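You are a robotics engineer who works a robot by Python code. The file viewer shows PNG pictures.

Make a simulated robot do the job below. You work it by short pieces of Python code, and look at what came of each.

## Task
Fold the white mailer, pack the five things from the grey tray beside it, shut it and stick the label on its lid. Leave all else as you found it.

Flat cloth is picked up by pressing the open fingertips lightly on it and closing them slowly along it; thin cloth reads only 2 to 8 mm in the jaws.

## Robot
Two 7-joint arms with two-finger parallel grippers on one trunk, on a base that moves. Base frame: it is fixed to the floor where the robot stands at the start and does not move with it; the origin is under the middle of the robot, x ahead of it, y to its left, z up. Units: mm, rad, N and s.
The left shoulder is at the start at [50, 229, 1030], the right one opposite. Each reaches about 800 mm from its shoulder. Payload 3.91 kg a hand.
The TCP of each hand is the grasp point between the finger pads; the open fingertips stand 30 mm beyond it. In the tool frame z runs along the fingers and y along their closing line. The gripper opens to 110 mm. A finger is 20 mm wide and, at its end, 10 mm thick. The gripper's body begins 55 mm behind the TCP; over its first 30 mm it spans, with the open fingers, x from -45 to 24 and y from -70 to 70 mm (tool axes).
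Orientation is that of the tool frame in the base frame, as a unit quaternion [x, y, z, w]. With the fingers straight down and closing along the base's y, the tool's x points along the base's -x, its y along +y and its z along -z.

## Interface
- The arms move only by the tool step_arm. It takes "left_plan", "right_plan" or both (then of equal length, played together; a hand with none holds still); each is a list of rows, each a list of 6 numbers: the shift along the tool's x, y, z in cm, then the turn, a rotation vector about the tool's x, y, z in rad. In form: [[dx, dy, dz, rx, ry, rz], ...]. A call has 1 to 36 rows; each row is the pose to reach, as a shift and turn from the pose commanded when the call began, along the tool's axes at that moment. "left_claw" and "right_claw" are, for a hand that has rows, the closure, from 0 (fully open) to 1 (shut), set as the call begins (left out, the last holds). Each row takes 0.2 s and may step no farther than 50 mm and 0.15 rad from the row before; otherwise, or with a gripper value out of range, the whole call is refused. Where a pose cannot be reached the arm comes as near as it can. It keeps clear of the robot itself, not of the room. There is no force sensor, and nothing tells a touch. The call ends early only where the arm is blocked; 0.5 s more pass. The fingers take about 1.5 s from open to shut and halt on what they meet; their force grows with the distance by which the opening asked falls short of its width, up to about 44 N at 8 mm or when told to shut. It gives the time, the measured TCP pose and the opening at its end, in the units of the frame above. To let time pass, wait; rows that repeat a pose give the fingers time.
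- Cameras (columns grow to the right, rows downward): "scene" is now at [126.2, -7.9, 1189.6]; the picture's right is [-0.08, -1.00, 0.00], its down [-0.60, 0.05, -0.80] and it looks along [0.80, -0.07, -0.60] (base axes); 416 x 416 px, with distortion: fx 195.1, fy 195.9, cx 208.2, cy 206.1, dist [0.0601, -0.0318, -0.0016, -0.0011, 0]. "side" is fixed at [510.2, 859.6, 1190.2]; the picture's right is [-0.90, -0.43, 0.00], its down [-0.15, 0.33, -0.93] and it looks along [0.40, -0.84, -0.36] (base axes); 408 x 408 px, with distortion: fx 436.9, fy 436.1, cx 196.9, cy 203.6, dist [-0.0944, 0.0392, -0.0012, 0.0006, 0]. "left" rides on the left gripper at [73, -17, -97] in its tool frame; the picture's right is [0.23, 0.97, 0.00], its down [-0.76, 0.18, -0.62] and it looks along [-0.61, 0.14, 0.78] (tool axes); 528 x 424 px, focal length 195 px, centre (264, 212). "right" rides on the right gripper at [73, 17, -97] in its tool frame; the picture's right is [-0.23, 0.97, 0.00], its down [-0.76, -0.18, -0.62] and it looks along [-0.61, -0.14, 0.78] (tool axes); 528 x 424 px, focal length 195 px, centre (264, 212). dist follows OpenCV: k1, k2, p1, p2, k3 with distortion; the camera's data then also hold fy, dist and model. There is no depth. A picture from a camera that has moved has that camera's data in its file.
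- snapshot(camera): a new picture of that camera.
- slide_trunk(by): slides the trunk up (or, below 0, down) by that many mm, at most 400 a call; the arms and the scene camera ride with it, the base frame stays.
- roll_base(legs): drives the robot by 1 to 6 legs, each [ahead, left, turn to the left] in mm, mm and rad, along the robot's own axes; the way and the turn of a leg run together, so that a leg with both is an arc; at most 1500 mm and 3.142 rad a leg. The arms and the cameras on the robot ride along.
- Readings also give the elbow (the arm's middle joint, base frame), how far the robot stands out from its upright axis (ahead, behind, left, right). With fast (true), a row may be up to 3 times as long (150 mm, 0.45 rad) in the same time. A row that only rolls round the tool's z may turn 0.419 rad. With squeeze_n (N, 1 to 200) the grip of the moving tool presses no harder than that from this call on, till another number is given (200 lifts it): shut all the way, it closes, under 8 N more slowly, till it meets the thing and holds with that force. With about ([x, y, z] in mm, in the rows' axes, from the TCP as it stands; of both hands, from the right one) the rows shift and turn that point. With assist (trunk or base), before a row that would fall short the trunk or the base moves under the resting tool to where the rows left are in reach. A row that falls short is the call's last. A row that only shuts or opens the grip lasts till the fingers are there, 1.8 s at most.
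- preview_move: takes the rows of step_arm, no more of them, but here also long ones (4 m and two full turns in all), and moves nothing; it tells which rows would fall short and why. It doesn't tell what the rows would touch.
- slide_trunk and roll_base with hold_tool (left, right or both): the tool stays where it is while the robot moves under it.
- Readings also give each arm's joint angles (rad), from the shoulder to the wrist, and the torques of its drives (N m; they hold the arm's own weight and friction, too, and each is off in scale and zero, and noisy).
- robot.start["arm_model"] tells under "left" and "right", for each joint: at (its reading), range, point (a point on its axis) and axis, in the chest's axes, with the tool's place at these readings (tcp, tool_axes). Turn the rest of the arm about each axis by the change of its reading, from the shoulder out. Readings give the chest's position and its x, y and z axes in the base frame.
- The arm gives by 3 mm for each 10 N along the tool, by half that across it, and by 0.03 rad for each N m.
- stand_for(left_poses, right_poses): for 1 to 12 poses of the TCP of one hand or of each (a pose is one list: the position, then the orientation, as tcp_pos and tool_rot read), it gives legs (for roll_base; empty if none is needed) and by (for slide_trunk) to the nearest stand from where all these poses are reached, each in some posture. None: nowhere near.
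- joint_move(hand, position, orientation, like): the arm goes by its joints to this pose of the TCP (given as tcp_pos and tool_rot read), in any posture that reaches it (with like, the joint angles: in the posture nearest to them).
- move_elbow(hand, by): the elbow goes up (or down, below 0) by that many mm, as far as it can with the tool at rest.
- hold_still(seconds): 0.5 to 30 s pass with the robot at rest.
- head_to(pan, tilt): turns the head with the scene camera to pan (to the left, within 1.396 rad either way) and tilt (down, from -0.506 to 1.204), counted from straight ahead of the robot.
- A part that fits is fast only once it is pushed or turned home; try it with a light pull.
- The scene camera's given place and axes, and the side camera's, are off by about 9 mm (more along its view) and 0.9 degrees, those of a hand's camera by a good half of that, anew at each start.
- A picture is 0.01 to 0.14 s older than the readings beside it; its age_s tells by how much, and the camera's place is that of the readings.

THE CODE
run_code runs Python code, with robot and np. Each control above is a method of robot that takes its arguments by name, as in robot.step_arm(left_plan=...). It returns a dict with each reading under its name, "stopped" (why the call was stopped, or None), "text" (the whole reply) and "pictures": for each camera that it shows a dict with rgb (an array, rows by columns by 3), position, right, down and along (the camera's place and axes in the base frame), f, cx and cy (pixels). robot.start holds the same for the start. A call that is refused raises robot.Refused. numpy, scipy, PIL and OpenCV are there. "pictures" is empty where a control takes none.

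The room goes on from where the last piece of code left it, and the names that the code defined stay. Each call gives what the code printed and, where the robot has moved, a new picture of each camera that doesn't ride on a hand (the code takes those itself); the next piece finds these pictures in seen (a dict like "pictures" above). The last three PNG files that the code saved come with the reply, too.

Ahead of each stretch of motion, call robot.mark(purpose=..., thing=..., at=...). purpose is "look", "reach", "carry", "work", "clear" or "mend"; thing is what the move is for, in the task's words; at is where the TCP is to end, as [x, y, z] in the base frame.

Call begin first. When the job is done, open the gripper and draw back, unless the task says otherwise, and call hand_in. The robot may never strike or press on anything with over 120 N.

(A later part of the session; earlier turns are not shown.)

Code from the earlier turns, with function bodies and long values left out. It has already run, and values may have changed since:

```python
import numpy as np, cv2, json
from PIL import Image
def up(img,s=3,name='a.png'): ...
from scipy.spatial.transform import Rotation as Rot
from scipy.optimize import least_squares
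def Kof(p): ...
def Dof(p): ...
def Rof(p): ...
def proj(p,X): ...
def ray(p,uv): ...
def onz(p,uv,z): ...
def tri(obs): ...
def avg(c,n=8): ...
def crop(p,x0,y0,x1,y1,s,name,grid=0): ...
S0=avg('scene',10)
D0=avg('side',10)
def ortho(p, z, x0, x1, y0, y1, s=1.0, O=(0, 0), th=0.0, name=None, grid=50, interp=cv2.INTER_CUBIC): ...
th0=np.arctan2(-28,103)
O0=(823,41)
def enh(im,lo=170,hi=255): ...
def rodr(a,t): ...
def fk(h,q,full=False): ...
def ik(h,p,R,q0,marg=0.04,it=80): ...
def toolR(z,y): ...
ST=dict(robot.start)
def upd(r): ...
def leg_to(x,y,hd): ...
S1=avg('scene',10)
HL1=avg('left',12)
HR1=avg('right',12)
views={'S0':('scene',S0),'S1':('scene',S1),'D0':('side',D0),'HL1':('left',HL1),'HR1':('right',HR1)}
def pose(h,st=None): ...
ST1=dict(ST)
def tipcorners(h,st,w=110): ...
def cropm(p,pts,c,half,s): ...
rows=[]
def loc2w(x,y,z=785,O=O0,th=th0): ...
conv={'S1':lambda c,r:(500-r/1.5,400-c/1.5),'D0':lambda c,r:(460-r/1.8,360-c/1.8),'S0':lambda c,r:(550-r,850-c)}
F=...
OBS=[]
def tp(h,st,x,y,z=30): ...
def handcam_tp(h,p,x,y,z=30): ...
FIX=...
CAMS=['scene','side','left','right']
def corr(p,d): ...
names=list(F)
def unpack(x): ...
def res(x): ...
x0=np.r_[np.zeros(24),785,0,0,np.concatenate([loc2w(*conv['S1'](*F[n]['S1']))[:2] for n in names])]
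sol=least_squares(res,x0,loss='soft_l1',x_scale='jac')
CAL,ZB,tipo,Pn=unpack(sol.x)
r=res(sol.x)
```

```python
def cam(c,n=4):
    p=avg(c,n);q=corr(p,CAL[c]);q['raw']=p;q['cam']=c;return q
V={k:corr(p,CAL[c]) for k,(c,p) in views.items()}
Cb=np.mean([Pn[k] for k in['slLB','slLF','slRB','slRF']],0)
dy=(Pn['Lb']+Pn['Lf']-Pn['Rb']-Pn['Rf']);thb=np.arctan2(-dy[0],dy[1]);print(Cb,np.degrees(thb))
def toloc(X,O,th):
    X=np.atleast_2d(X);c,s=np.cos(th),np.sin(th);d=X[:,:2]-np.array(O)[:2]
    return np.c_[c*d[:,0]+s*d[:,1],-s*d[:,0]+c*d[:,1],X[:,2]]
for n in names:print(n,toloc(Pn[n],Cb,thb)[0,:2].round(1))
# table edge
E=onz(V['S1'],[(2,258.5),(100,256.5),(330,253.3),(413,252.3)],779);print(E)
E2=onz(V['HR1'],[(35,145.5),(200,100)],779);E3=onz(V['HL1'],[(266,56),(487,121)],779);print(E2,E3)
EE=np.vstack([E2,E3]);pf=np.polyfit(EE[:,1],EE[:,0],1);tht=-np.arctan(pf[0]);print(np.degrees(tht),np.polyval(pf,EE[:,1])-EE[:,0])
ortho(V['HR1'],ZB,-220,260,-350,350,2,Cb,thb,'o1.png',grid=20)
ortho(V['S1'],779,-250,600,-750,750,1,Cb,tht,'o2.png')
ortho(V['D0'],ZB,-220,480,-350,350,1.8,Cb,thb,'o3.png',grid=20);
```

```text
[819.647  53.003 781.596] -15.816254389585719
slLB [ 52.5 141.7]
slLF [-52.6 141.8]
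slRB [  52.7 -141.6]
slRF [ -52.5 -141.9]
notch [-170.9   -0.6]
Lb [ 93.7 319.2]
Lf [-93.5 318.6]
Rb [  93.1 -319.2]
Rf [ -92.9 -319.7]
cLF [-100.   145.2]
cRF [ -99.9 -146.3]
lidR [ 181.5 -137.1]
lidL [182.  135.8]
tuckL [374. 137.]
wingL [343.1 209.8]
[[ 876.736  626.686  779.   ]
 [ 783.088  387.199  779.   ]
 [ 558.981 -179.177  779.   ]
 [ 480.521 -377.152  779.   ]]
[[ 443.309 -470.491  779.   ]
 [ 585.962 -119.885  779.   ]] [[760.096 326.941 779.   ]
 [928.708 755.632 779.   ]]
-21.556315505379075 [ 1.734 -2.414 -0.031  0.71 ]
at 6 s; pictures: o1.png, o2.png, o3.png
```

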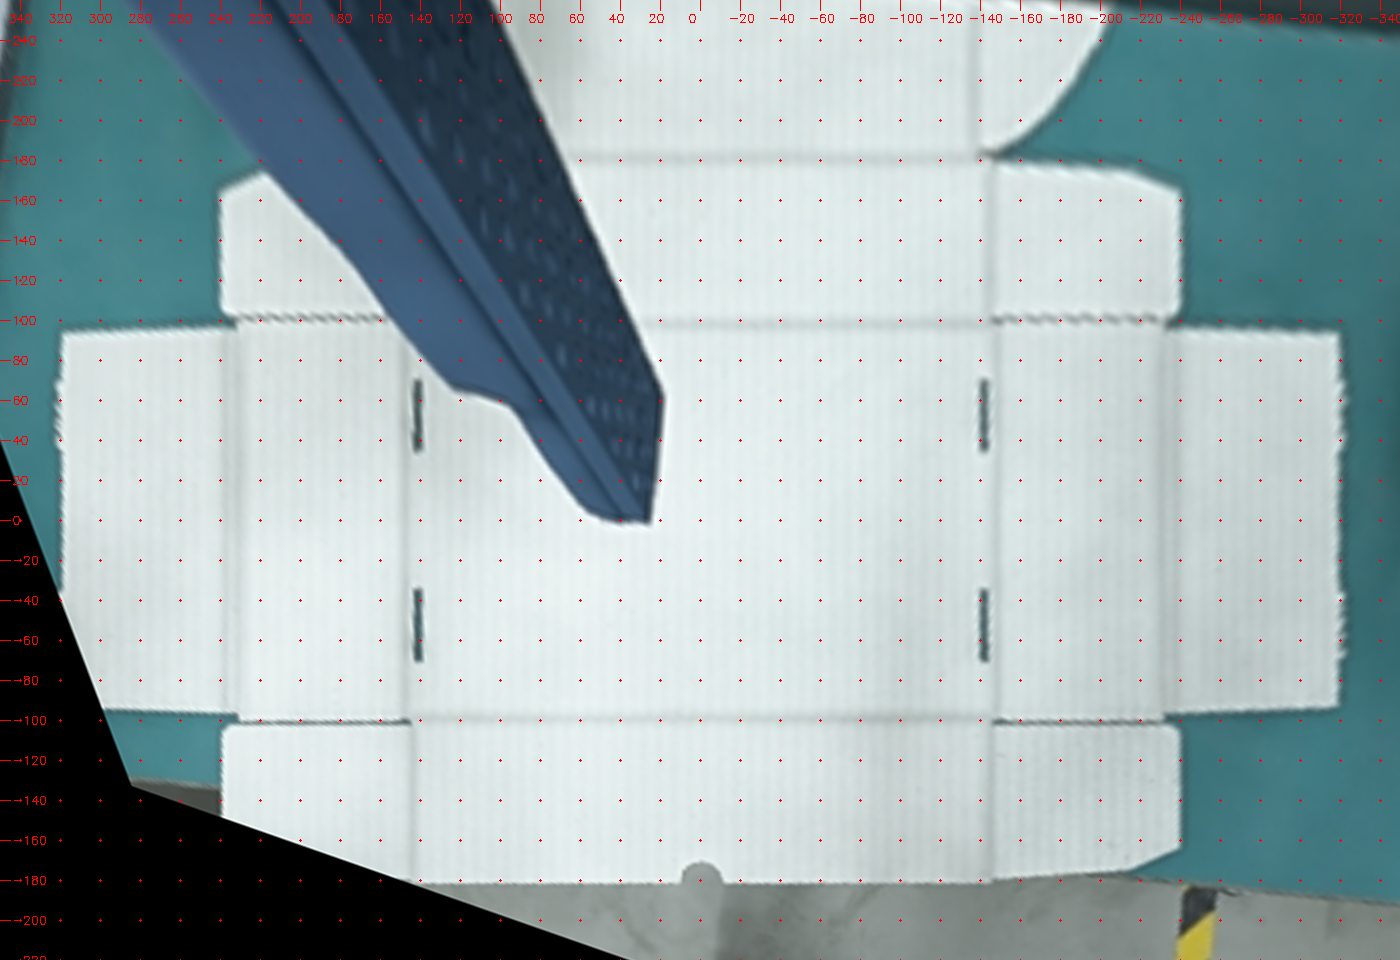

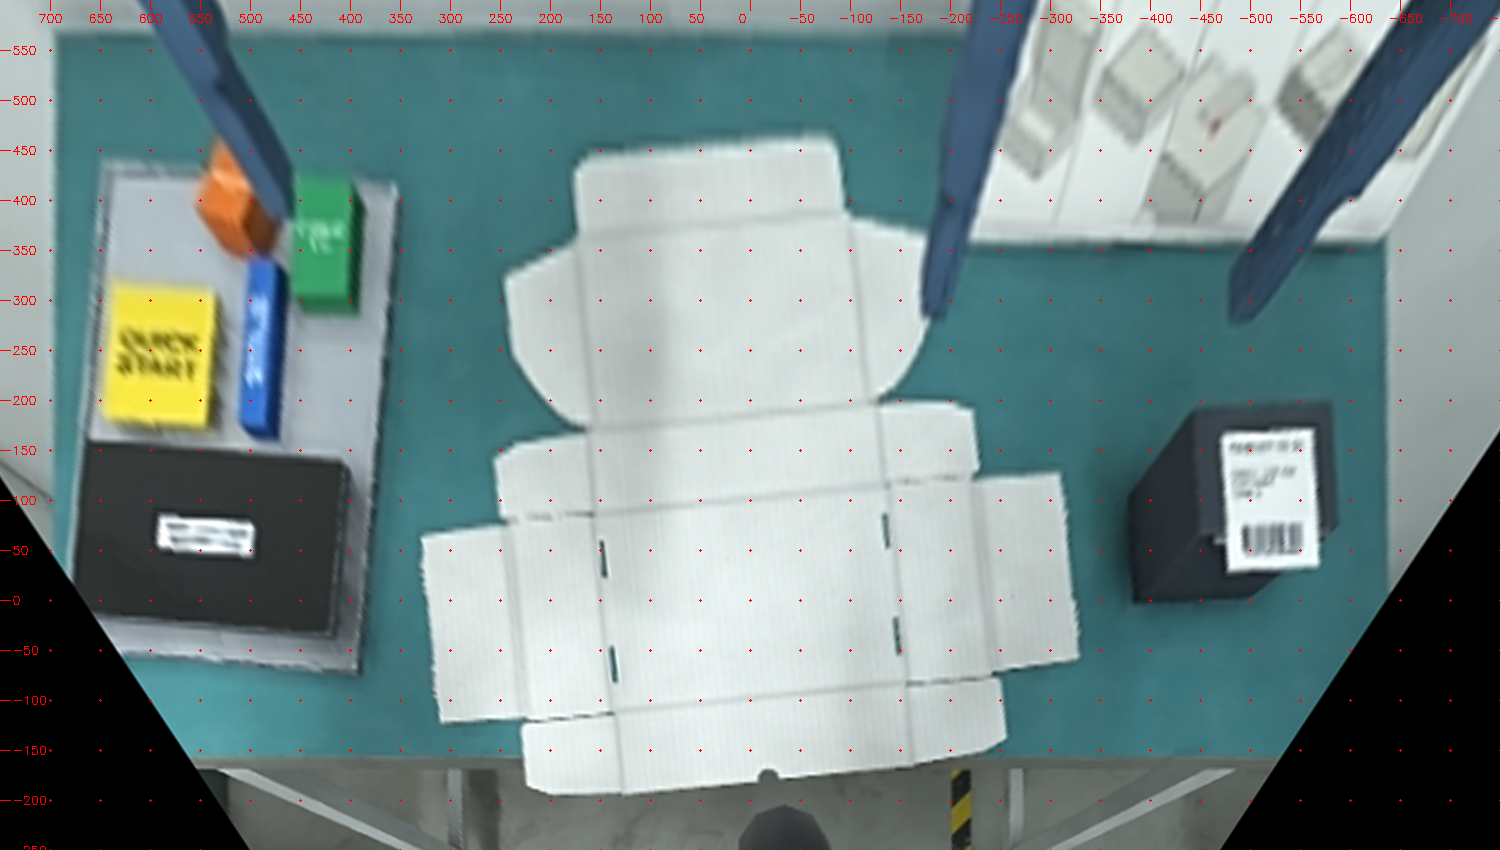

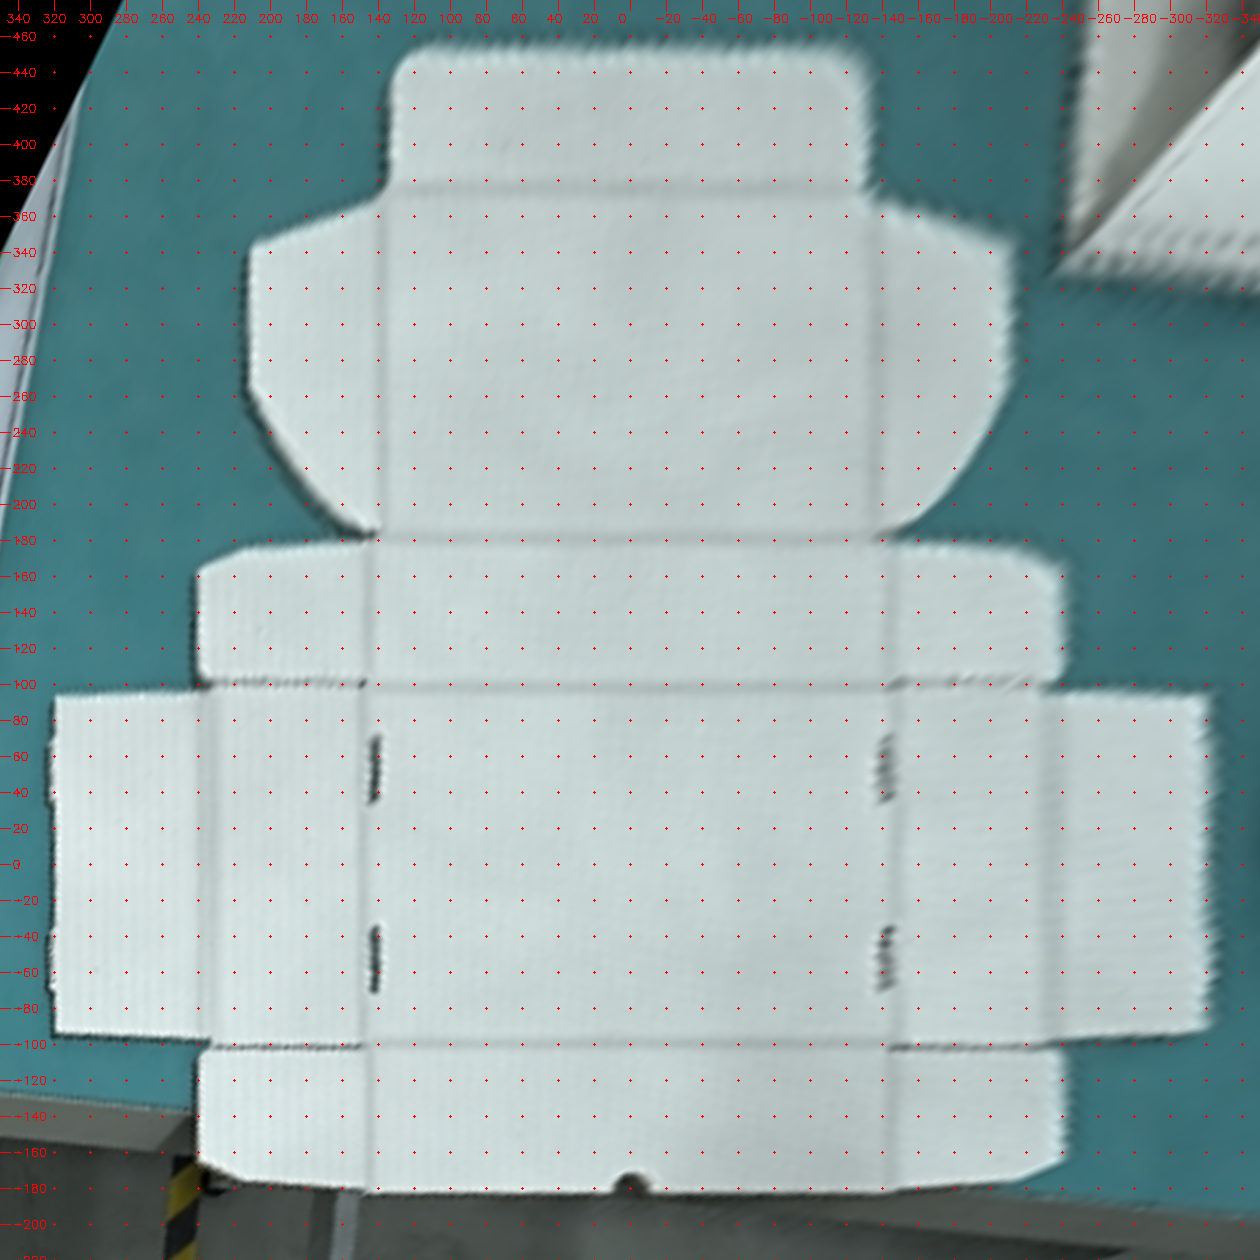

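```python
def Rz(t): return rodr([0,0,1],t)
def Rx(t): return rodr([1,0,0],t)
def Ry(t): return rodr([0,1,0],t)
D=np.radians
class Fr:
    def __init__(s,o,R): s.o=np.array(o,float);s.R=np.array(R,float)
    def w(s,p): return np.array(p,float)@s.R.T+s.o
    def l(s,p): return (np.array(p,float)-s.o)@s.R
    def pose(s,p,R): return s.w(p),s.R@R
T=Fr([Cb[0],Cb[1],ZB],Rz(tht))       # table frame, z=0 at board top
B=Fr([Cb[0],Cb[1],ZB],Rz(thb))
print('robot in T',T.l([332.5,240.4,ZB]))
def boxedges(lo,hi):
    c=np.array([[x,y,z] for x in(lo[0],hi[0]) for y in(lo[1],hi[1]) for z in(lo[2],hi[2])],float)
    return [(c[i],c[j]) for i in range(8) for j in range(i) if bin(i^j).count('1')==1]
def handboxes(h,w):
    cy=-17 if h=='left' else 17
    return {'f+':((-10,w/2,5),(10,w/2+10,30)),'f-':((-10,-w/2-10,5),(10,-w/2,30)),
     'F+':((-10,w/2,-60),(10,w/2+15,5)),'F-':((-10,-w/2-15,-60),(10,-w/2,5)),
     'rail':((-24,-max(56,w/2+16),-72),(24,max(56,w/2+16),-55)),'house':((-45,-56,-103),(24,56,-72)),
     'cam':((62,cy-22,-135),(102,cy+22,-88)),'neck':((-40,-40,-150),(40,40,-103)),'wrist':((-50,-50,-245),(50,50,-150))}
def drawlines(im,p,segs,s,col,off=(0,0),th=1):
    for a,b in segs:
        U=proj(p,np.linspace(a,b,8))
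        if (U<-5000).any():continue
        cv2.polylines(im,[np.round(((U-off+.5)*s)*8).astype(np.int32)],False,col,th,cv2.LINE_AA,3)
def handsegs(h,p,R,w):
    return [(p+R@a,p+R@b) for lo,hi in handboxes(h,w).values() for a,b in boxedges(lo,hi)]
im=crop(V['S1'],230,0,416,170,6,None)
drawlines(im,V['S1'],handsegs('right',*pose('right',ST1),110),6,(255,255,0),(230,0))
Image.fromarray(im).save('h1.png')
im=crop(V['S0'],220,0,416,220,5,None)
drawlines(im,V['S0'],handsegs('right',*pose('right',robot.start),110),5,(255,255,0),(220,0))
Image.fromarray(im).save('h2.png')
# blank model: dict of 3D polygons in the box frame
def blank(a):
    g=lambda k:D(a.get(k,0));out={}
    def hinge(Fm,pt,ax,t):
        R=rodr(ax,t);return Fr(Fm.w(np.array(pt)-R@np.array(pt,float)),Fm.R@R)
    def add(n,Fm,poly): out[n]=(Fm.w(np.c_[np.array(poly,float),np.zeros(len(poly))]),Fm)
    I=Fr([0,0,0],np.eye(3))
    if a.get('tilt'): I=hinge(I,[a.get('edge',-63),0,0],[0,-1,0],g('tilt'))
    add('base',I,[(-99,-148),(99,-148),(99,148),(-99,148)])
    Ff=hinge(I,[-99,0,0],[0,1,0],g('front'));add('front',Ff,[(-99,-145.5),(-99,145.5),(-181,145.5),(-181,-145.5)])
    Fb=hinge(I,[99,0,0],[0,-1,0],g('back'));add('back',Fb,[(99,-145.5),(99,145.5),(181.5,145.5),(181.5,-145.5)])
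    Fl=hinge(Fb,[181.5,0,0],[0,-1,0],g('lid'));add('lid',Fl,[(181.5,-137),(181.5,137),(376,137),(376,-137)])
    Ft=hinge(Fl,[376,0,0],[0,-1,0],g('tuck'));add('tuck',Ft,[(376,-133),(376,133),(438,133),(454,117),(454,-117),(438,-133)])
    for s,n in((1,'L'),(-1,'R')):
        for sx,Fm,k in((-1,Ff,'ef'),(1,Fb,'eb')):
            add(k+n,hinge(Fm,[0,s*145.5,0],[s,0,0],g(k+n)),[(sx*102,s*145.5),(sx*102,s*240),(sx*164,s*240),(sx*175,s*215),(sx*179,s*145.5)])
        add('w'+n,hinge(Fl,[0,s*137,0],[s,0,0],g('w'+n)),[(x,s*y) for x,y in[(183,137),(186,152),(203,173),(235,196),(265,211),(344,211),(372,137)]])
        Fo=hinge(I,[0,s*148,0],[s,0,0],g('o'+n));add('o'+n,Fo,[(-100,s*148),(100,s*148),(100,s*231),(-100,s*231)])
        Fs=hinge(Fo,[0,s*231,0],[s,0,0],g('i'+n)/2);Fi=hinge(Fs,[0,s*238,0],[s,0,0],g('i'+n)/2)
        add('i'+n,Fi,[(-96.5,s*238),(96.5,s*238),(93.5,s*319.5),(-93.5,s*319.5)])
    return out
def blanksegs(a,Bf,only=None):
    return [(Bf.w(P[i]),Bf.w(P[(i+1)%len(P)])) for n,(P,_) in blank(a).items() if only is None or n in only for i in range(len(P))]
def show(p,a=None,Bf=None,box=None,s=3,name=None,only=None,extra=None,grid=20):
    H,W=p['rgb'].shape[:2];box=box or (0,0,W,H)
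    im=crop(p,*box,s,None,grid)
    if a is not None: drawlines(im,p,blanksegs(a,Bf or B,only),s,(255,0,0),box[:2])
    if extra: drawlines(im,p,extra,s,(255,255,0),box[:2])
    if name: Image.fromarray(im).save(name)
    return im
show(V['S1'],{},B,(80,120,340,290),5,'m.png');
```

```text
robot in T [-521.927   -4.695    0.   ]
at 6 s; pictures: h1.png, h2.png, m.png
```

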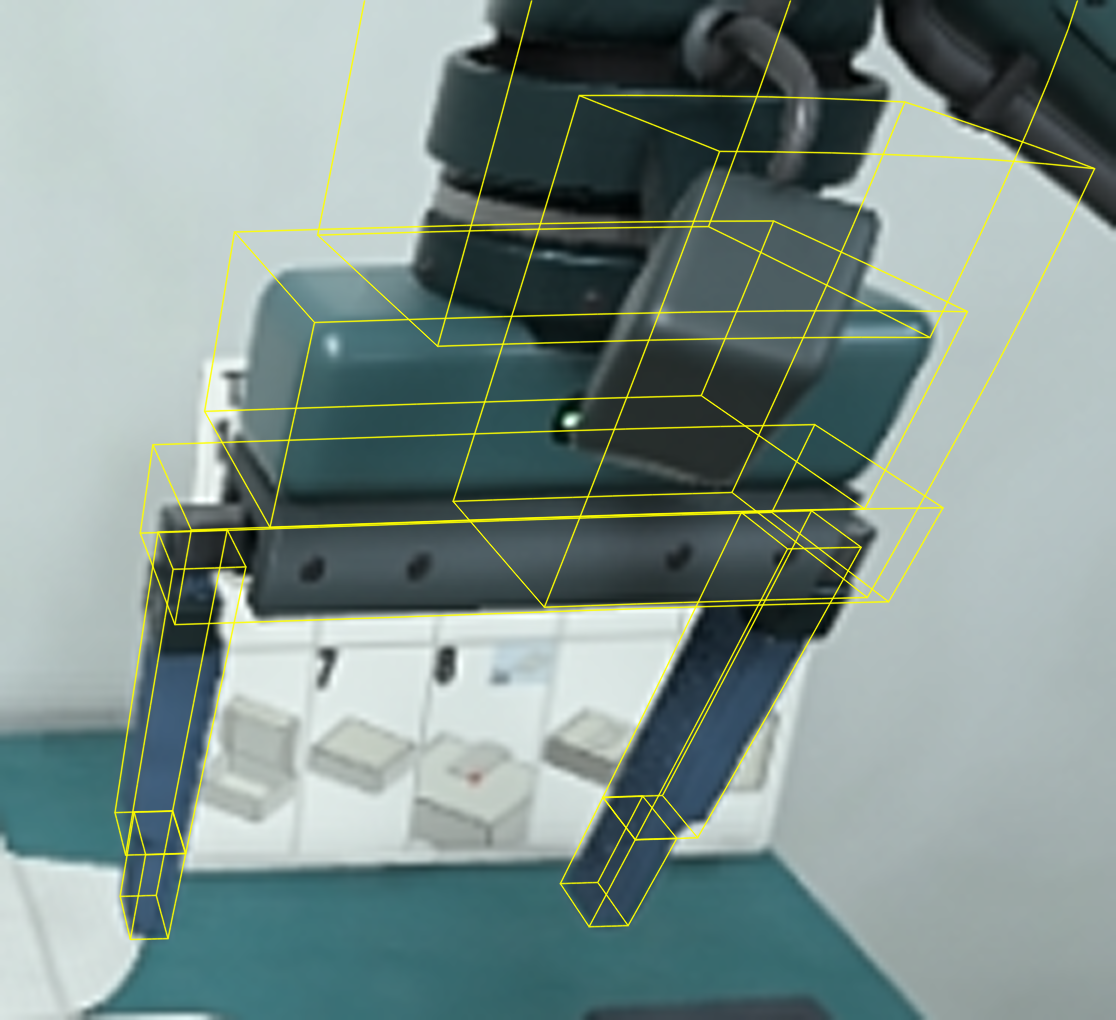

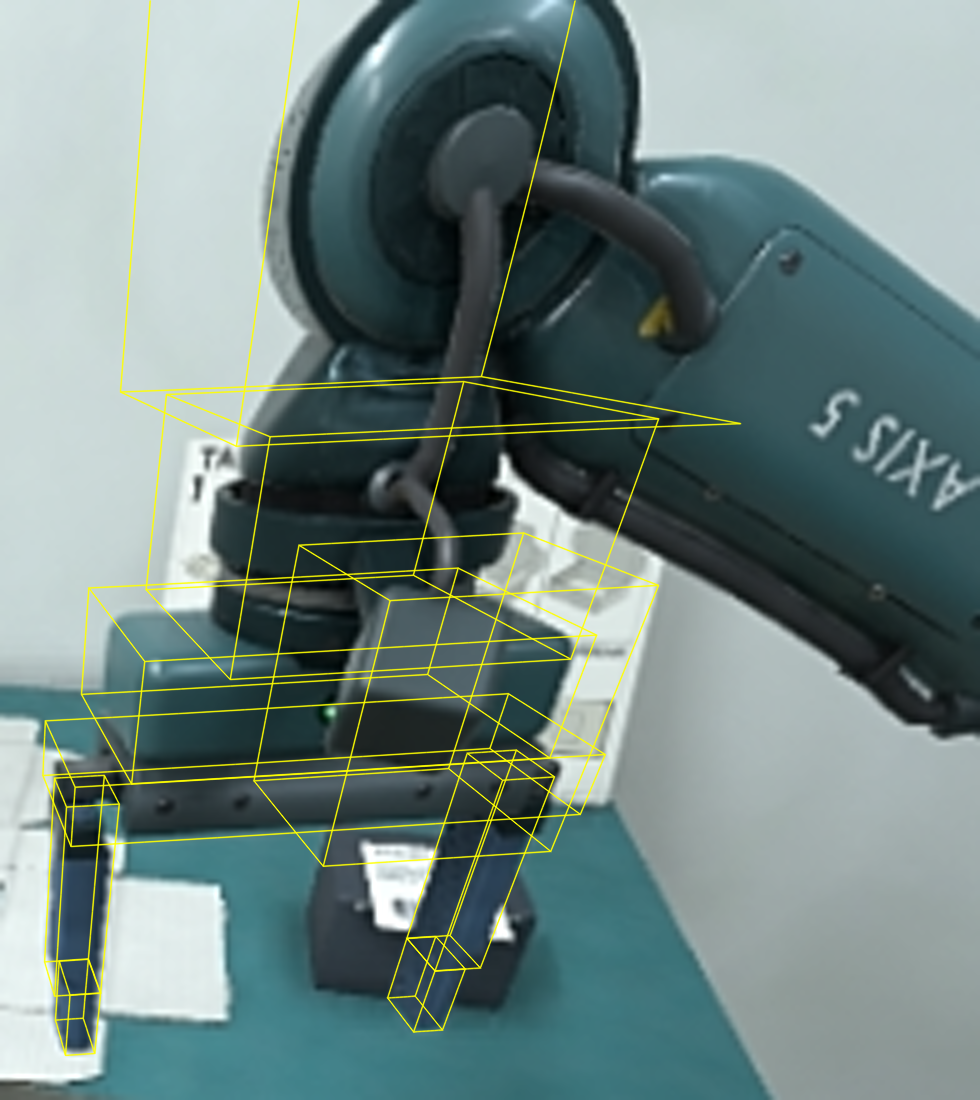

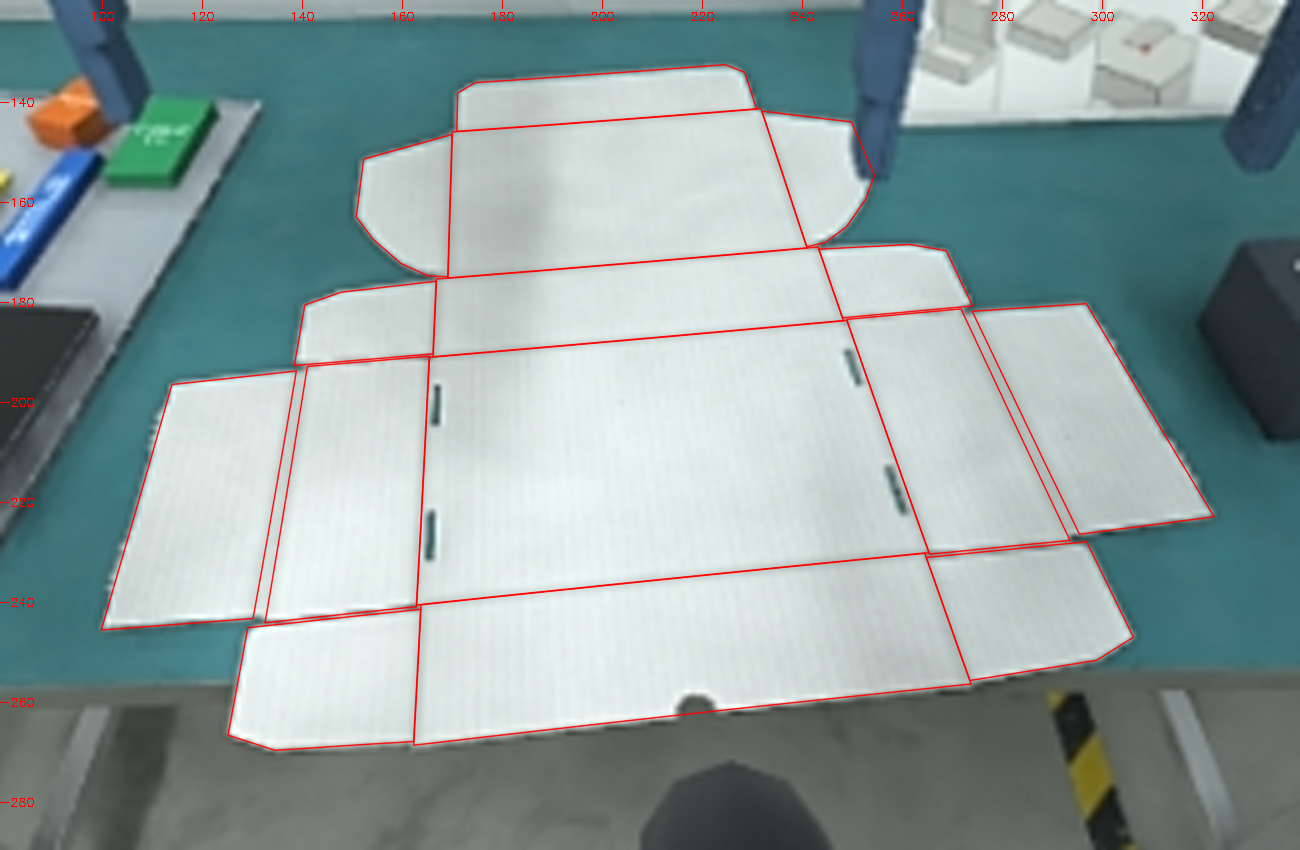

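```python
from matplotlib.path import Path as MPath
```

```text
Traceback (most recent call last):
  File "code12", line 2, in <module>
    from matplotlib.path import Path as MPath
ModuleNotFoundError: No module named 'matplotlib'
at 6 s; pictures: none, as the robot has not moved
```

```python
from scipy.spatial.transform import Slerp
def handboxes(h,w):
    cy=-17 if h=='left' else 17
    return {'f+':((-10,w/2,5),(10,w/2+10,30)),'f-':((-10,-w/2-10,5),(10,-w/2,30)),
     'F+':((-10,w/2,-60),(10,w/2+15,5)),'F-':((-10,-w/2-15,-60),(10,-w/2,5)),
     'rail':((-24,-max(54,w/2+16),-72),(24,max(54,w/2+16),-55)),'house':((-45,-54,-103),(24,54,-72)),
     'cam':((60,cy-20,-128),(98,cy+20,-88)),'neck':((-34,-34,-150),(34,34,-103)),'wrist':((-46,-46,-240),(46,46,-150))}
_PS={}
def panelpts(a,step=5):
    out={}
    for n,(Pp,Fm) in blank(a).items():
        if n not in _PS:
            q=Fm.l(Pp)[:,:2].astype(np.float32);lo=q.min(0);hi=q.max(0)
            g=[(x,y) for x in np.arange(lo[0],hi[0],step) for y in np.arange(lo[1],hi[1],step) if cv2.pointPolygonTest(q,(float(x),float(y)),False)>0]
            e=[q[i]+(q[(i+1)%len(q)]-q[i])*t for i in range(len(q)) for t in np.linspace(0,1,int(np.linalg.norm(q[(i+1)%len(q)]-q[i])/2.5)+2)]
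            g=np.array(g+e);_PS[n]=np.c_[g,np.zeros(len(g))]
        out[n]=Fm.w(_PS[n])
    return out
def sdfbox(P,lo,hi):
    lo=np.array(lo);hi=np.array(hi);q=np.abs(P-(lo+hi)/2)-(hi-lo)/2
    return np.linalg.norm(np.maximum(q,0),axis=1)+np.minimum(q.max(1),0)
def clear(h,p,R,w,pts,lim=15):
    "p,R: TCP pose in the frame of pts"
    out=[];hb=handboxes(h,w)
    for n,Pp in pts.items():
        Q=(Pp-p)@R
        Q=Q[(np.abs(Q[:,0]-25)<75+lim)&(np.abs(Q[:,1])<72+lim)&(Q[:,2]<30+lim)&(Q[:,2]>-240-lim)]
        if len(Q)==0:continue
        for k,(lo,hi) in hb.items():
            d=sdfbox(Q,lo,hi).min()
            if d<lim:out.append((round(float(d),1),n,k))
    return sorted(out)
def lowest(h,p,R,w):
    return {k:round(float(min((p+R@np.array([x,y,z]))[2] for x in(lo[0],hi[0]) for y in(lo[1],hi[1]) for z in(lo[2],hi[2]))),1) for k,(lo,hi) in handboxes(h,w).items()}
def chest(): return Fr(ST['chest position'],np.array(ST['chest axes']).T if False else Rz(ST['robot x, y, heading'][2]))
def reach(h,p,R,q0=None,C=None):
    C=C or chest();return ik(h,C.l(p),C.R.T@R,ST[h+'_joint angles'] if q0 is None else q0)
def tip(pt,R,off=(0,0,30)): return np.array(pt,float)-R@np.array(off,float),R
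def dirR(az,el,roll=0):
    "tool z at azimuth az (0 = +x, + to the left), el degrees below horizontal; roll 0: camera below/behind, closing line level"
    z=np.array([np.cos(D(el))*np.cos(D(az)),np.cos(D(el))*np.sin(D(az)),-np.sin(D(el))]);y=np.array([-np.sin(D(az)),np.cos(D(az)),0])
    return toolR(z,y)@Rz(D(roll))
print(chest().R, ST['chest axes'])
B2=Fr(T.w([-97,0,0]),T.R)
for dz in (0,-100):
  C=Fr(chest().o+[0,0,dz],chest().R)
  for phi in (7,20,40,60,80,100,120):
    r=165;n=np.array([np.sin(D(phi)),0,-np.cos(D(phi))]);u=np.array([np.cos(D(phi)),0,np.sin(D(phi))])
    best=None;pts=panelpts({'back':phi})
    for az in range(-100,-20,10):
        for el in range(-10,50,10):
            R=dirR(az,el,180);c=np.array([99,150,0])+r*u+12*n
            p,_=tip(c,R);hook=np.degrees(np.arcsin(R[:,2]@n))
            if best and abs(hook)>=abs(best[0]):continue
            lw=lowest('left',p,R,0)
            if min(v for k,v in lw.items() if k[0] not in'fF')<8:continue
            q,e=reach('left',*B2.pose(p,R),C=C)
            if e<2e-3:best=(round(hook),az,el,q.round(2),[c for c in clear('left',p,R,0,pts,5) if c[2][0] not in 'fF'])
    print(dz,phi,best)
```

```text
[[ 0.929  0.37   0.   ]
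 [-0.37   0.929  0.   ]
 [ 0.     0.     1.   ]] [[0.9293, -0.3694, 0.0], [0.3694, 0.9293, 0.0], [0.0, 0.0, 1.0]]
0 7 (33, -60, 30, array([ 1.02,  0.4 , -1.03,  0.59,  2.15, -0.89,  1.66]), [])
0 20 (19, -60, 10, array([ 0.92,  0.41, -0.89,  0.57,  2.5 , -0.98,  1.32]), [(-4.9, 'ebL', 'house')])
0 40 (13, -70, 0, array([ 0.98,  0.41, -0.9 ,  0.48,  2.64, -1.26,  1.25]), [])
0 60 (4, -80, -10, array([ 0.97,  0.45, -0.93,  0.52,  2.79, -1.47,  1.25]), [])
0 80 (0, -90, 0, array([ 0.98,  0.66, -1.02,  0.92,  2.71, -1.41,  1.41]), [])
0 100 (0, -90, 0, array([ 0.87,  0.87, -1.04,  1.29,  2.79, -1.24,  1.41]), [])
0 120 (0, -90, 0, array([ 0.71,  1.  , -1.01,  1.52,  2.82, -1.14,  1.34]), [])
-100 7 (32, -70, 30, array([ 1.21,  0.43, -1.06,  0.58,  2.14, -1.14,  1.72]), [])
-100 20 (16, -70, 10, array([ 1.11,  0.46, -0.95,  0.6 ,  2.45, -1.17,  1.5 ]), [])
-100 40 (6, -80, 0, array([ 1.18,  0.41, -0.93,  0.43,  2.59, -1.45,  1.43]), [])
-100 60 (0, -90, 0, array([ 1.2 ,  0.5 , -0.98,  0.61,  2.63, -1.55,  1.53]), [])
-100 80 (0, -90, 0, array([ 1.1 ,  0.76, -0.99,  1.11,  2.72, -1.33,  1.63]), [])
-100 100 (0, -90, 0, array([ 1.02,  0.95, -1.01,  1.44,  2.8 , -1.18,  1.62]), [])
-100 120 (0, -90, 0, array([ 0.83,  1.09, -0.92,  1.68,  2.82, -1.09,  1.58]), [])
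at 6 s; pictures: none, as the robot has not moved
```

```python
from scipy.interpolate import PchipInterpolator
CMD={h:pose(h) for h in('left','right')}
def dense(start,keys,step,rstep,lin=False):
    ps=[T.l(start[0]+start[1][:,2]*30)];Rs=[start[1]];cost=[0.]
    for k in keys:
        p=T.l(k[0]+k[1][:,2]*30);st=k[2] if len(k)>2 else step
        ang=np.linalg.norm(Rot.from_matrix(Rs[-1].T@k[1]).as_rotvec())
        c=max(np.linalg.norm(p-ps[-1])/st,ang/(k[3] if len(k)>3 else rstep),0.05)
        ps.append(p);Rs.append(k[1]);cost.append(cost[-1]+c)
    cost=np.array(cost);ps=np.array(ps);sl=Slerp(cost,Rot.from_matrix(Rs))
    f=(lambda s:np.array([np.interp(s,cost,ps[:,i]) for i in range(3)])) if lin or len(keys)==1 else PchipInterpolator(cost,ps)
    def at(u):
        s=min(u*cost[-1],cost[-1]);R=sl(s).as_matrix();return T.w(f(s))-R[:,2]*30,R
    return at,cost[-1]
def ease(n):
    v=np.ones(n)
    if n>=5: v[0]=v[-1]=0.5
    return np.cumsum(v)/v.sum()
def plan(left=None,right=None,step=40,rstep=0.13,n=None,lin=False,start=None):
    start=start or CMD
    fs={h:dense(start[h],k,step,rstep,lin) for h,k in(('left',left),('right',right)) if k}
    c=max(v[1] for v in fs.values());N=n or int(np.ceil(c+(1 if c>3.5 else 0)))
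    while True:
        out={h:[f(u) for u in ease(N)] for h,(f,_) in fs.items()};ok=True
        for h,Ps in out.items():
            pr=start[h]
            for q in Ps:
                if np.linalg.norm(q[0]-pr[0])>49 or np.linalg.norm(Rot.from_matrix(pr[1].T@q[1]).as_rotvec())>0.147: ok=False
                pr=q
        if ok:return out
        N+=1
def torows(h,Ps):
    p0,R0=CMD[h];return [list(map(float,np.r_[R0.T@(p-p0)/10,Rot.from_matrix(R0.T@R).as_rotvec()])) for p,R in Ps]
def preview(pl):
    n=len(next(iter(pl.values())));idx=list(range(n)) if n<=36 else list(np.unique(np.linspace(0,n-1,36).round().astype(int)))
    r=robot.preview_move(**{h+'_plan':torows(h,[Ps[i] for i in idx]) for h,Ps in pl.items()});print('preview',n,'rows:',r['text'])
def err(h):
    p,R=pose(h);return T.R.T@(p-CMD[h][0]),T.R.T@Rot.from_matrix(R@CMD[h][1].T).as_rotvec()
def report(hs=('left','right')):
    for h in hs:
        p,R=pose(h);e=err(h)
        print(h,'tip(B)',B.l(p+R[:,2]*30).round(1),'err',e[0].round(1),e[1].round(3),'w',ST[h+'_width'],'q',np.round(ST[h+'_joint angles'],2),'elb',B.l(ST[h+'_elbow']).round())
KNOWN=('time','left_','right_','trunk travel','robot x','stands out','chest ','head pan')
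def run(pl,lw=None,rw=None,**kw):
    n=len(next(iter(pl.values())));k=int(np.ceil(n/36));cuts=np.linspace(0,n,k+1).round().astype(int)
    for a,b in zip(cuts[:-1],cuts[1:]):
        args={h+'_plan':torows(h,Ps[a:b]) for h,Ps in pl.items()}
        if lw is not None: args['left_claw']=float(1-lw/110)
        if rw is not None: args['right_claw']=float(1-rw/110)
        r=upd(robot.step_arm(**args,**kw));lw=rw=None
        for h,Ps in pl.items():CMD[h]=Ps[b-1]
        ex=[l for l in r['text'].split('\n') if not l.startswith(KNOWN)]
        if ex:print('>>',ex)
        if r['stopped']:
            print('STOPPED',r['stopped']);report(pl.keys());raise RuntimeError('stopped')
    report(pl.keys());return r
def mark(purpose,thing,pl,h=None):
    h=h or list(pl)[0];robot.mark(purpose=purpose,thing=thing,at=[round(float(v),1) for v in pl[h][-1][0]])
def track(pl):
    for h,Ps in pl.items():
        q=np.array(ST[h+'_joint angles']);bad=[]
        for i,(p,R) in enumerate(Ps):
            q,e=reach(h,p,R,q)
            if e>3e-3:bad.append(i)
        print(h,'own ik end',q.round(2),'bad',bad)
RA=dirR(0,60,0);EDGE=(10,0,30)
kR=[B.pose(*tip([-95,-15,70],RA,EDGE)),B.pose(*tip([-87,-10,6],RA,EDGE))+(25,)]
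RB=dirR(-60,35,180)
kL=[B2.pose(*tip([235,262,45],RB))]
pl=plan(kL,kR);preview(pl);track(pl)
print([min(lowest('left',*(T.l(p),T.R.T@R),0).values()) for p,R in pl['left']])
```

```text
preview 19 rows: every row is in reach
left own ik end [ 1.07  0.69 -1.13  0.77  2.2  -1.01  1.73] bad []
right own ik end [ 1.24  0.36 -1.72  1.93 -2.49  1.43 -1.55] bad []
[286.5, 271.8, 257.1, 242.4, 227.7, 213.1, 198.5, 183.9, 169.4, 155.1, 140.8, 126.5, 112.4, 98.4, 84.6, 70.8, 57.1, 43.6, 36.8]
at 6 s; pictures: scene, side
```

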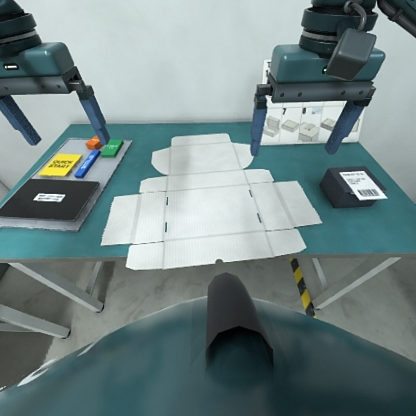

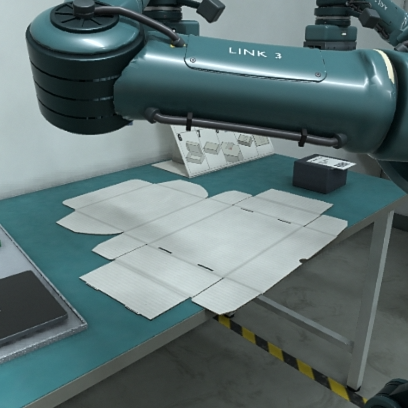

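```python
mark('reach','white mailer',pl,'right')
run(pl,lw=0)
ST2=dict(ST)
S2=cam('scene',10);D2=cam('side',4);HL2=cam('left');HR2=cam('right')
crop(S2,250,50,380,160,9,'card.png')
Image.fromarray(np.vstack([show(HL2,{},B,s=2),show(HR2,{},B,s=2)])).save('hands.png')
```

```text
>> ["left joints allow a turn about the tool's z of: [4.712, -1.396]", "right joints allow a turn about the tool's z of: [5.061, -2.094]"]
left tip(B) [162.6 245.1  45.1] err [-0.7 -1.9  0.1] [-0.001  0.     0.001] w 0.1 q [ 1.06  0.68 -1.1   0.77  2.17 -1.01  1.74] elb [-204.  430.  233.]
right tip(B) [-78.2 -10.1  12.8] err [ 0.1 -0.1  1.8] [ 0.    -0.002 -0.002] w 109.9 q [ 1.36  0.34 -1.85  1.93 -2.42  1.35 -1.46] elb [-211. -298.  281.]
at 11 s; pictures: scene, side, card.png, hands.png
```

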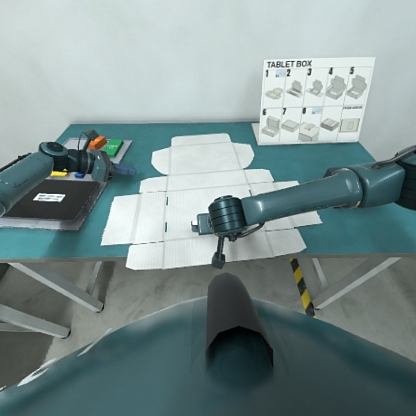

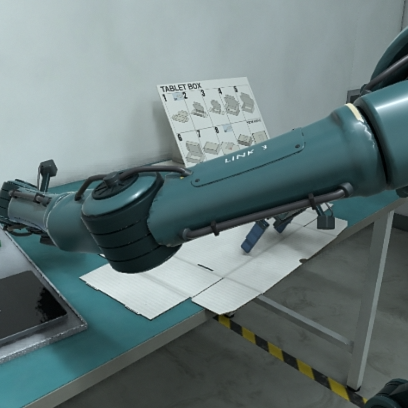

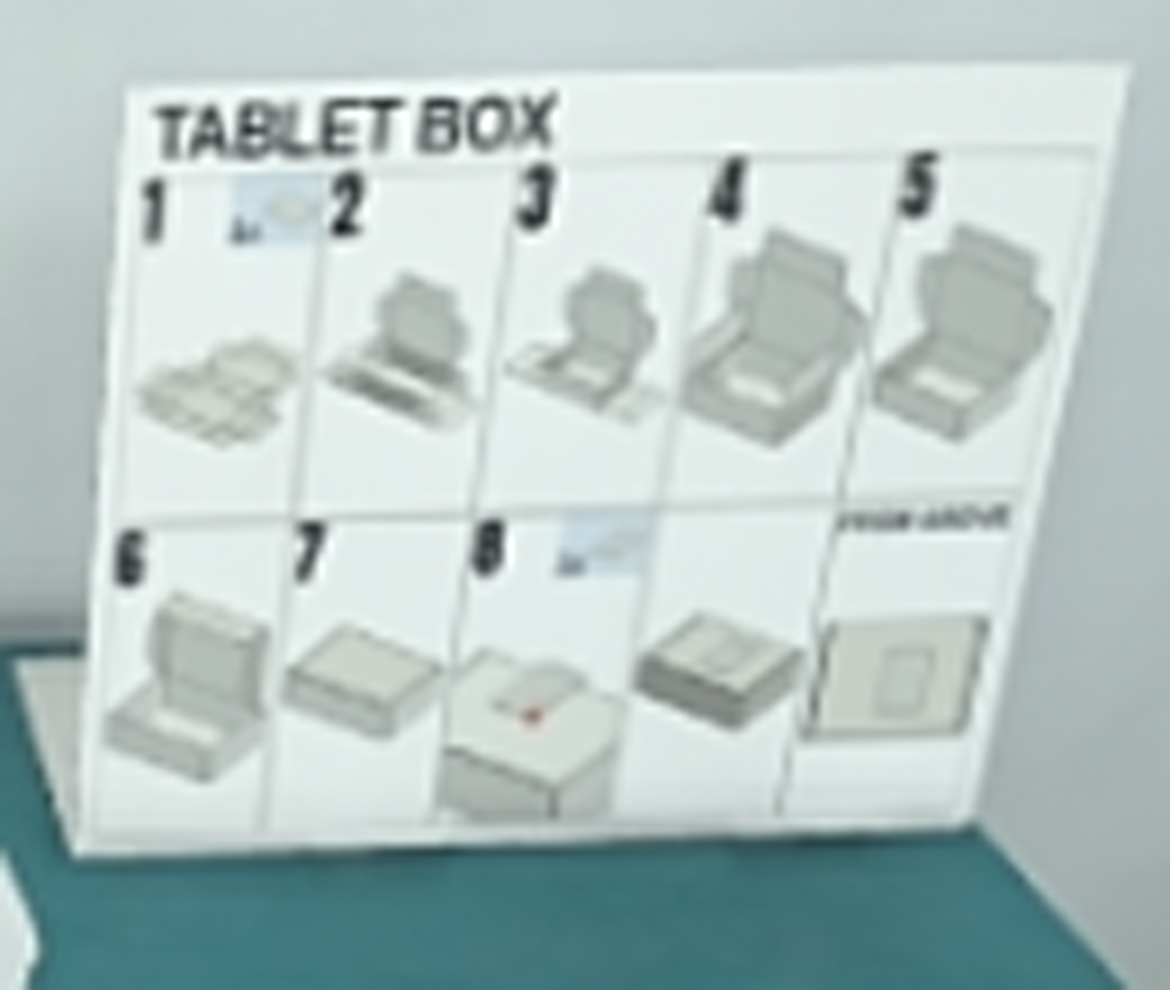

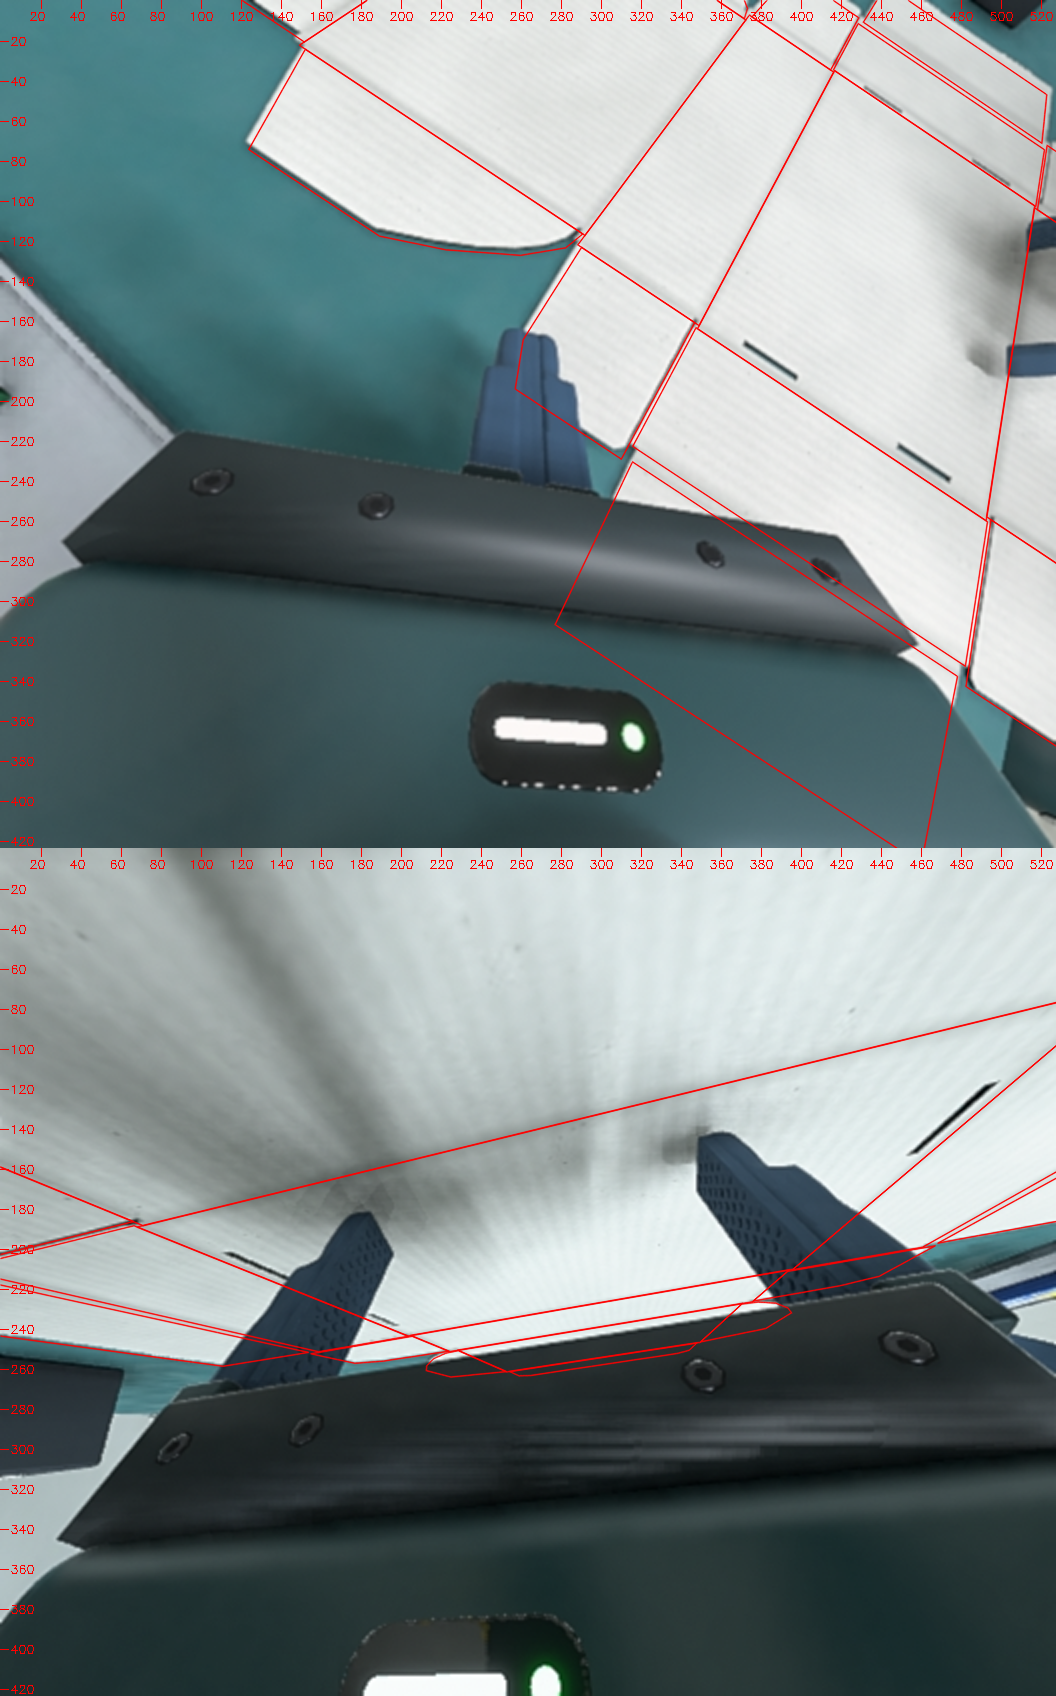

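```python
pl=plan(None,[B.pose(*tip([-87,-10,-3.5],RA,EDGE))],step=4)
mark('reach','white mailer',pl)
run(pl)
print(ST2['right_joint torques'],ST['right_joint torques'])
HL3=cam('left');HR3=cam('right')
Image.fromarray(np.vstack([show(HL3,None,B,(440,80,528,220),s=6)])).save('a.png')
show(HR3,None,B,(140,110,420,230),s=4,name='b.png');
```

```text
>> ["right joints allow a turn about the tool's z of: [5.061, -2.094]"]
right tip(B) [-78.2 -10.8   6.5] err [ 0.1 -0.7  4.9] [-0.001 -0.008 -0.001] w 109.9 q [ 1.35  0.34 -1.86  1.92 -2.45  1.34 -1.45] elb [-210. -299.  281.]
[11.8, 0.21, 5.94, 1.15, -0.48, 0.07, 0.05] [8.2, -1.18, 3.56, 0.78, 0.23, -0.37, 0.14]
at 12 s; pictures: scene, side, a.png, b.png
```

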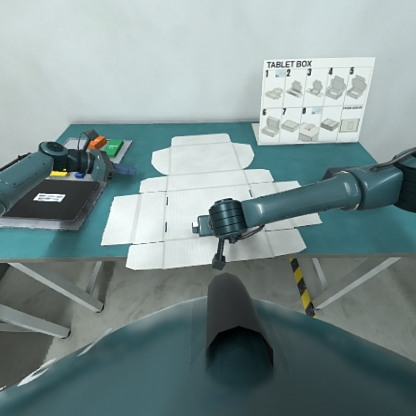

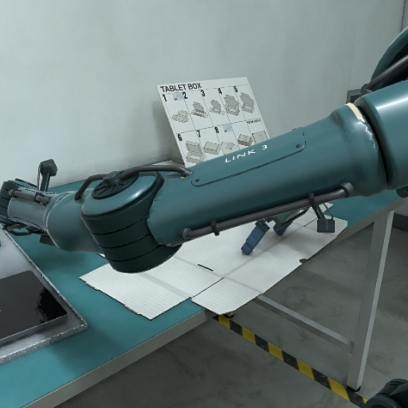

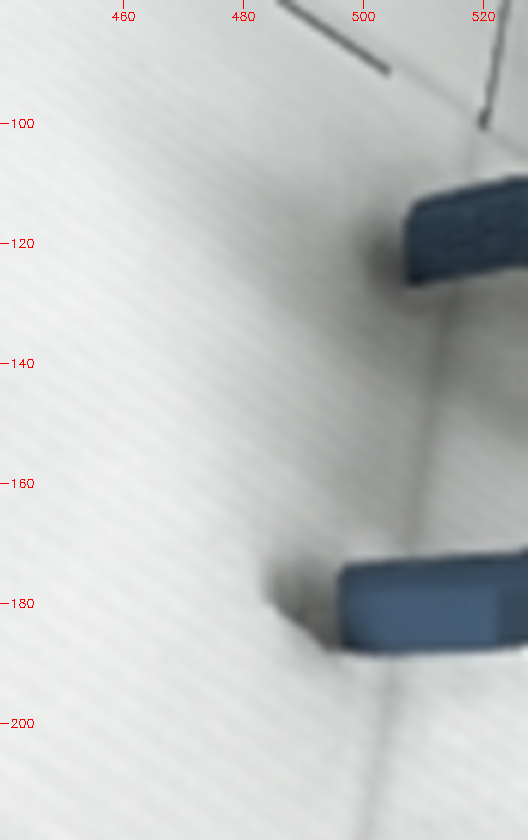

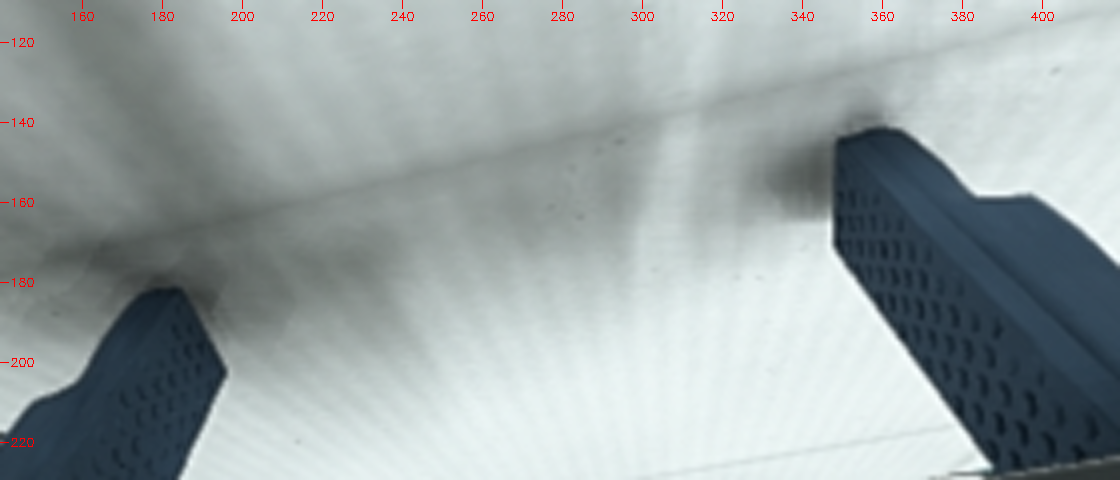

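```python
pl=plan(None,[B2.pose(*tip([-87,-10,-3.5],RA,EDGE))],step=12)
preview(pl)
mark('work','white mailer',pl)
run(pl)
print(ST['right_joint torques'])
S=cam('scene');HL=cam('left');HR=cam('right')
show(S,{},B2,(70,120,350,320),4,'a.png')
Image.fromarray(np.vstack([show(HL,{},B2,s=2),show(HR,{},B2,s=2)])).save('hands.png')
```

```text
preview 10 rows: every row is in reach
>> ["right joints allow a turn about the tool's z of: [4.538, -2.618]"]
right tip(B) [-172.4    7.7    5. ] err [2.8 0.4 3.4] [-0.    -0.008  0.001] w 109.9 q [ 1.26  0.23 -1.9   2.13 -2.52  1.64 -1.14] elb [-213. -266.  251.]
[6.44, -2.29, 3.06, 2.36, 0.43, -0.54, 0.08]
at 14 s; pictures: scene, side, a.png, hands.png
```

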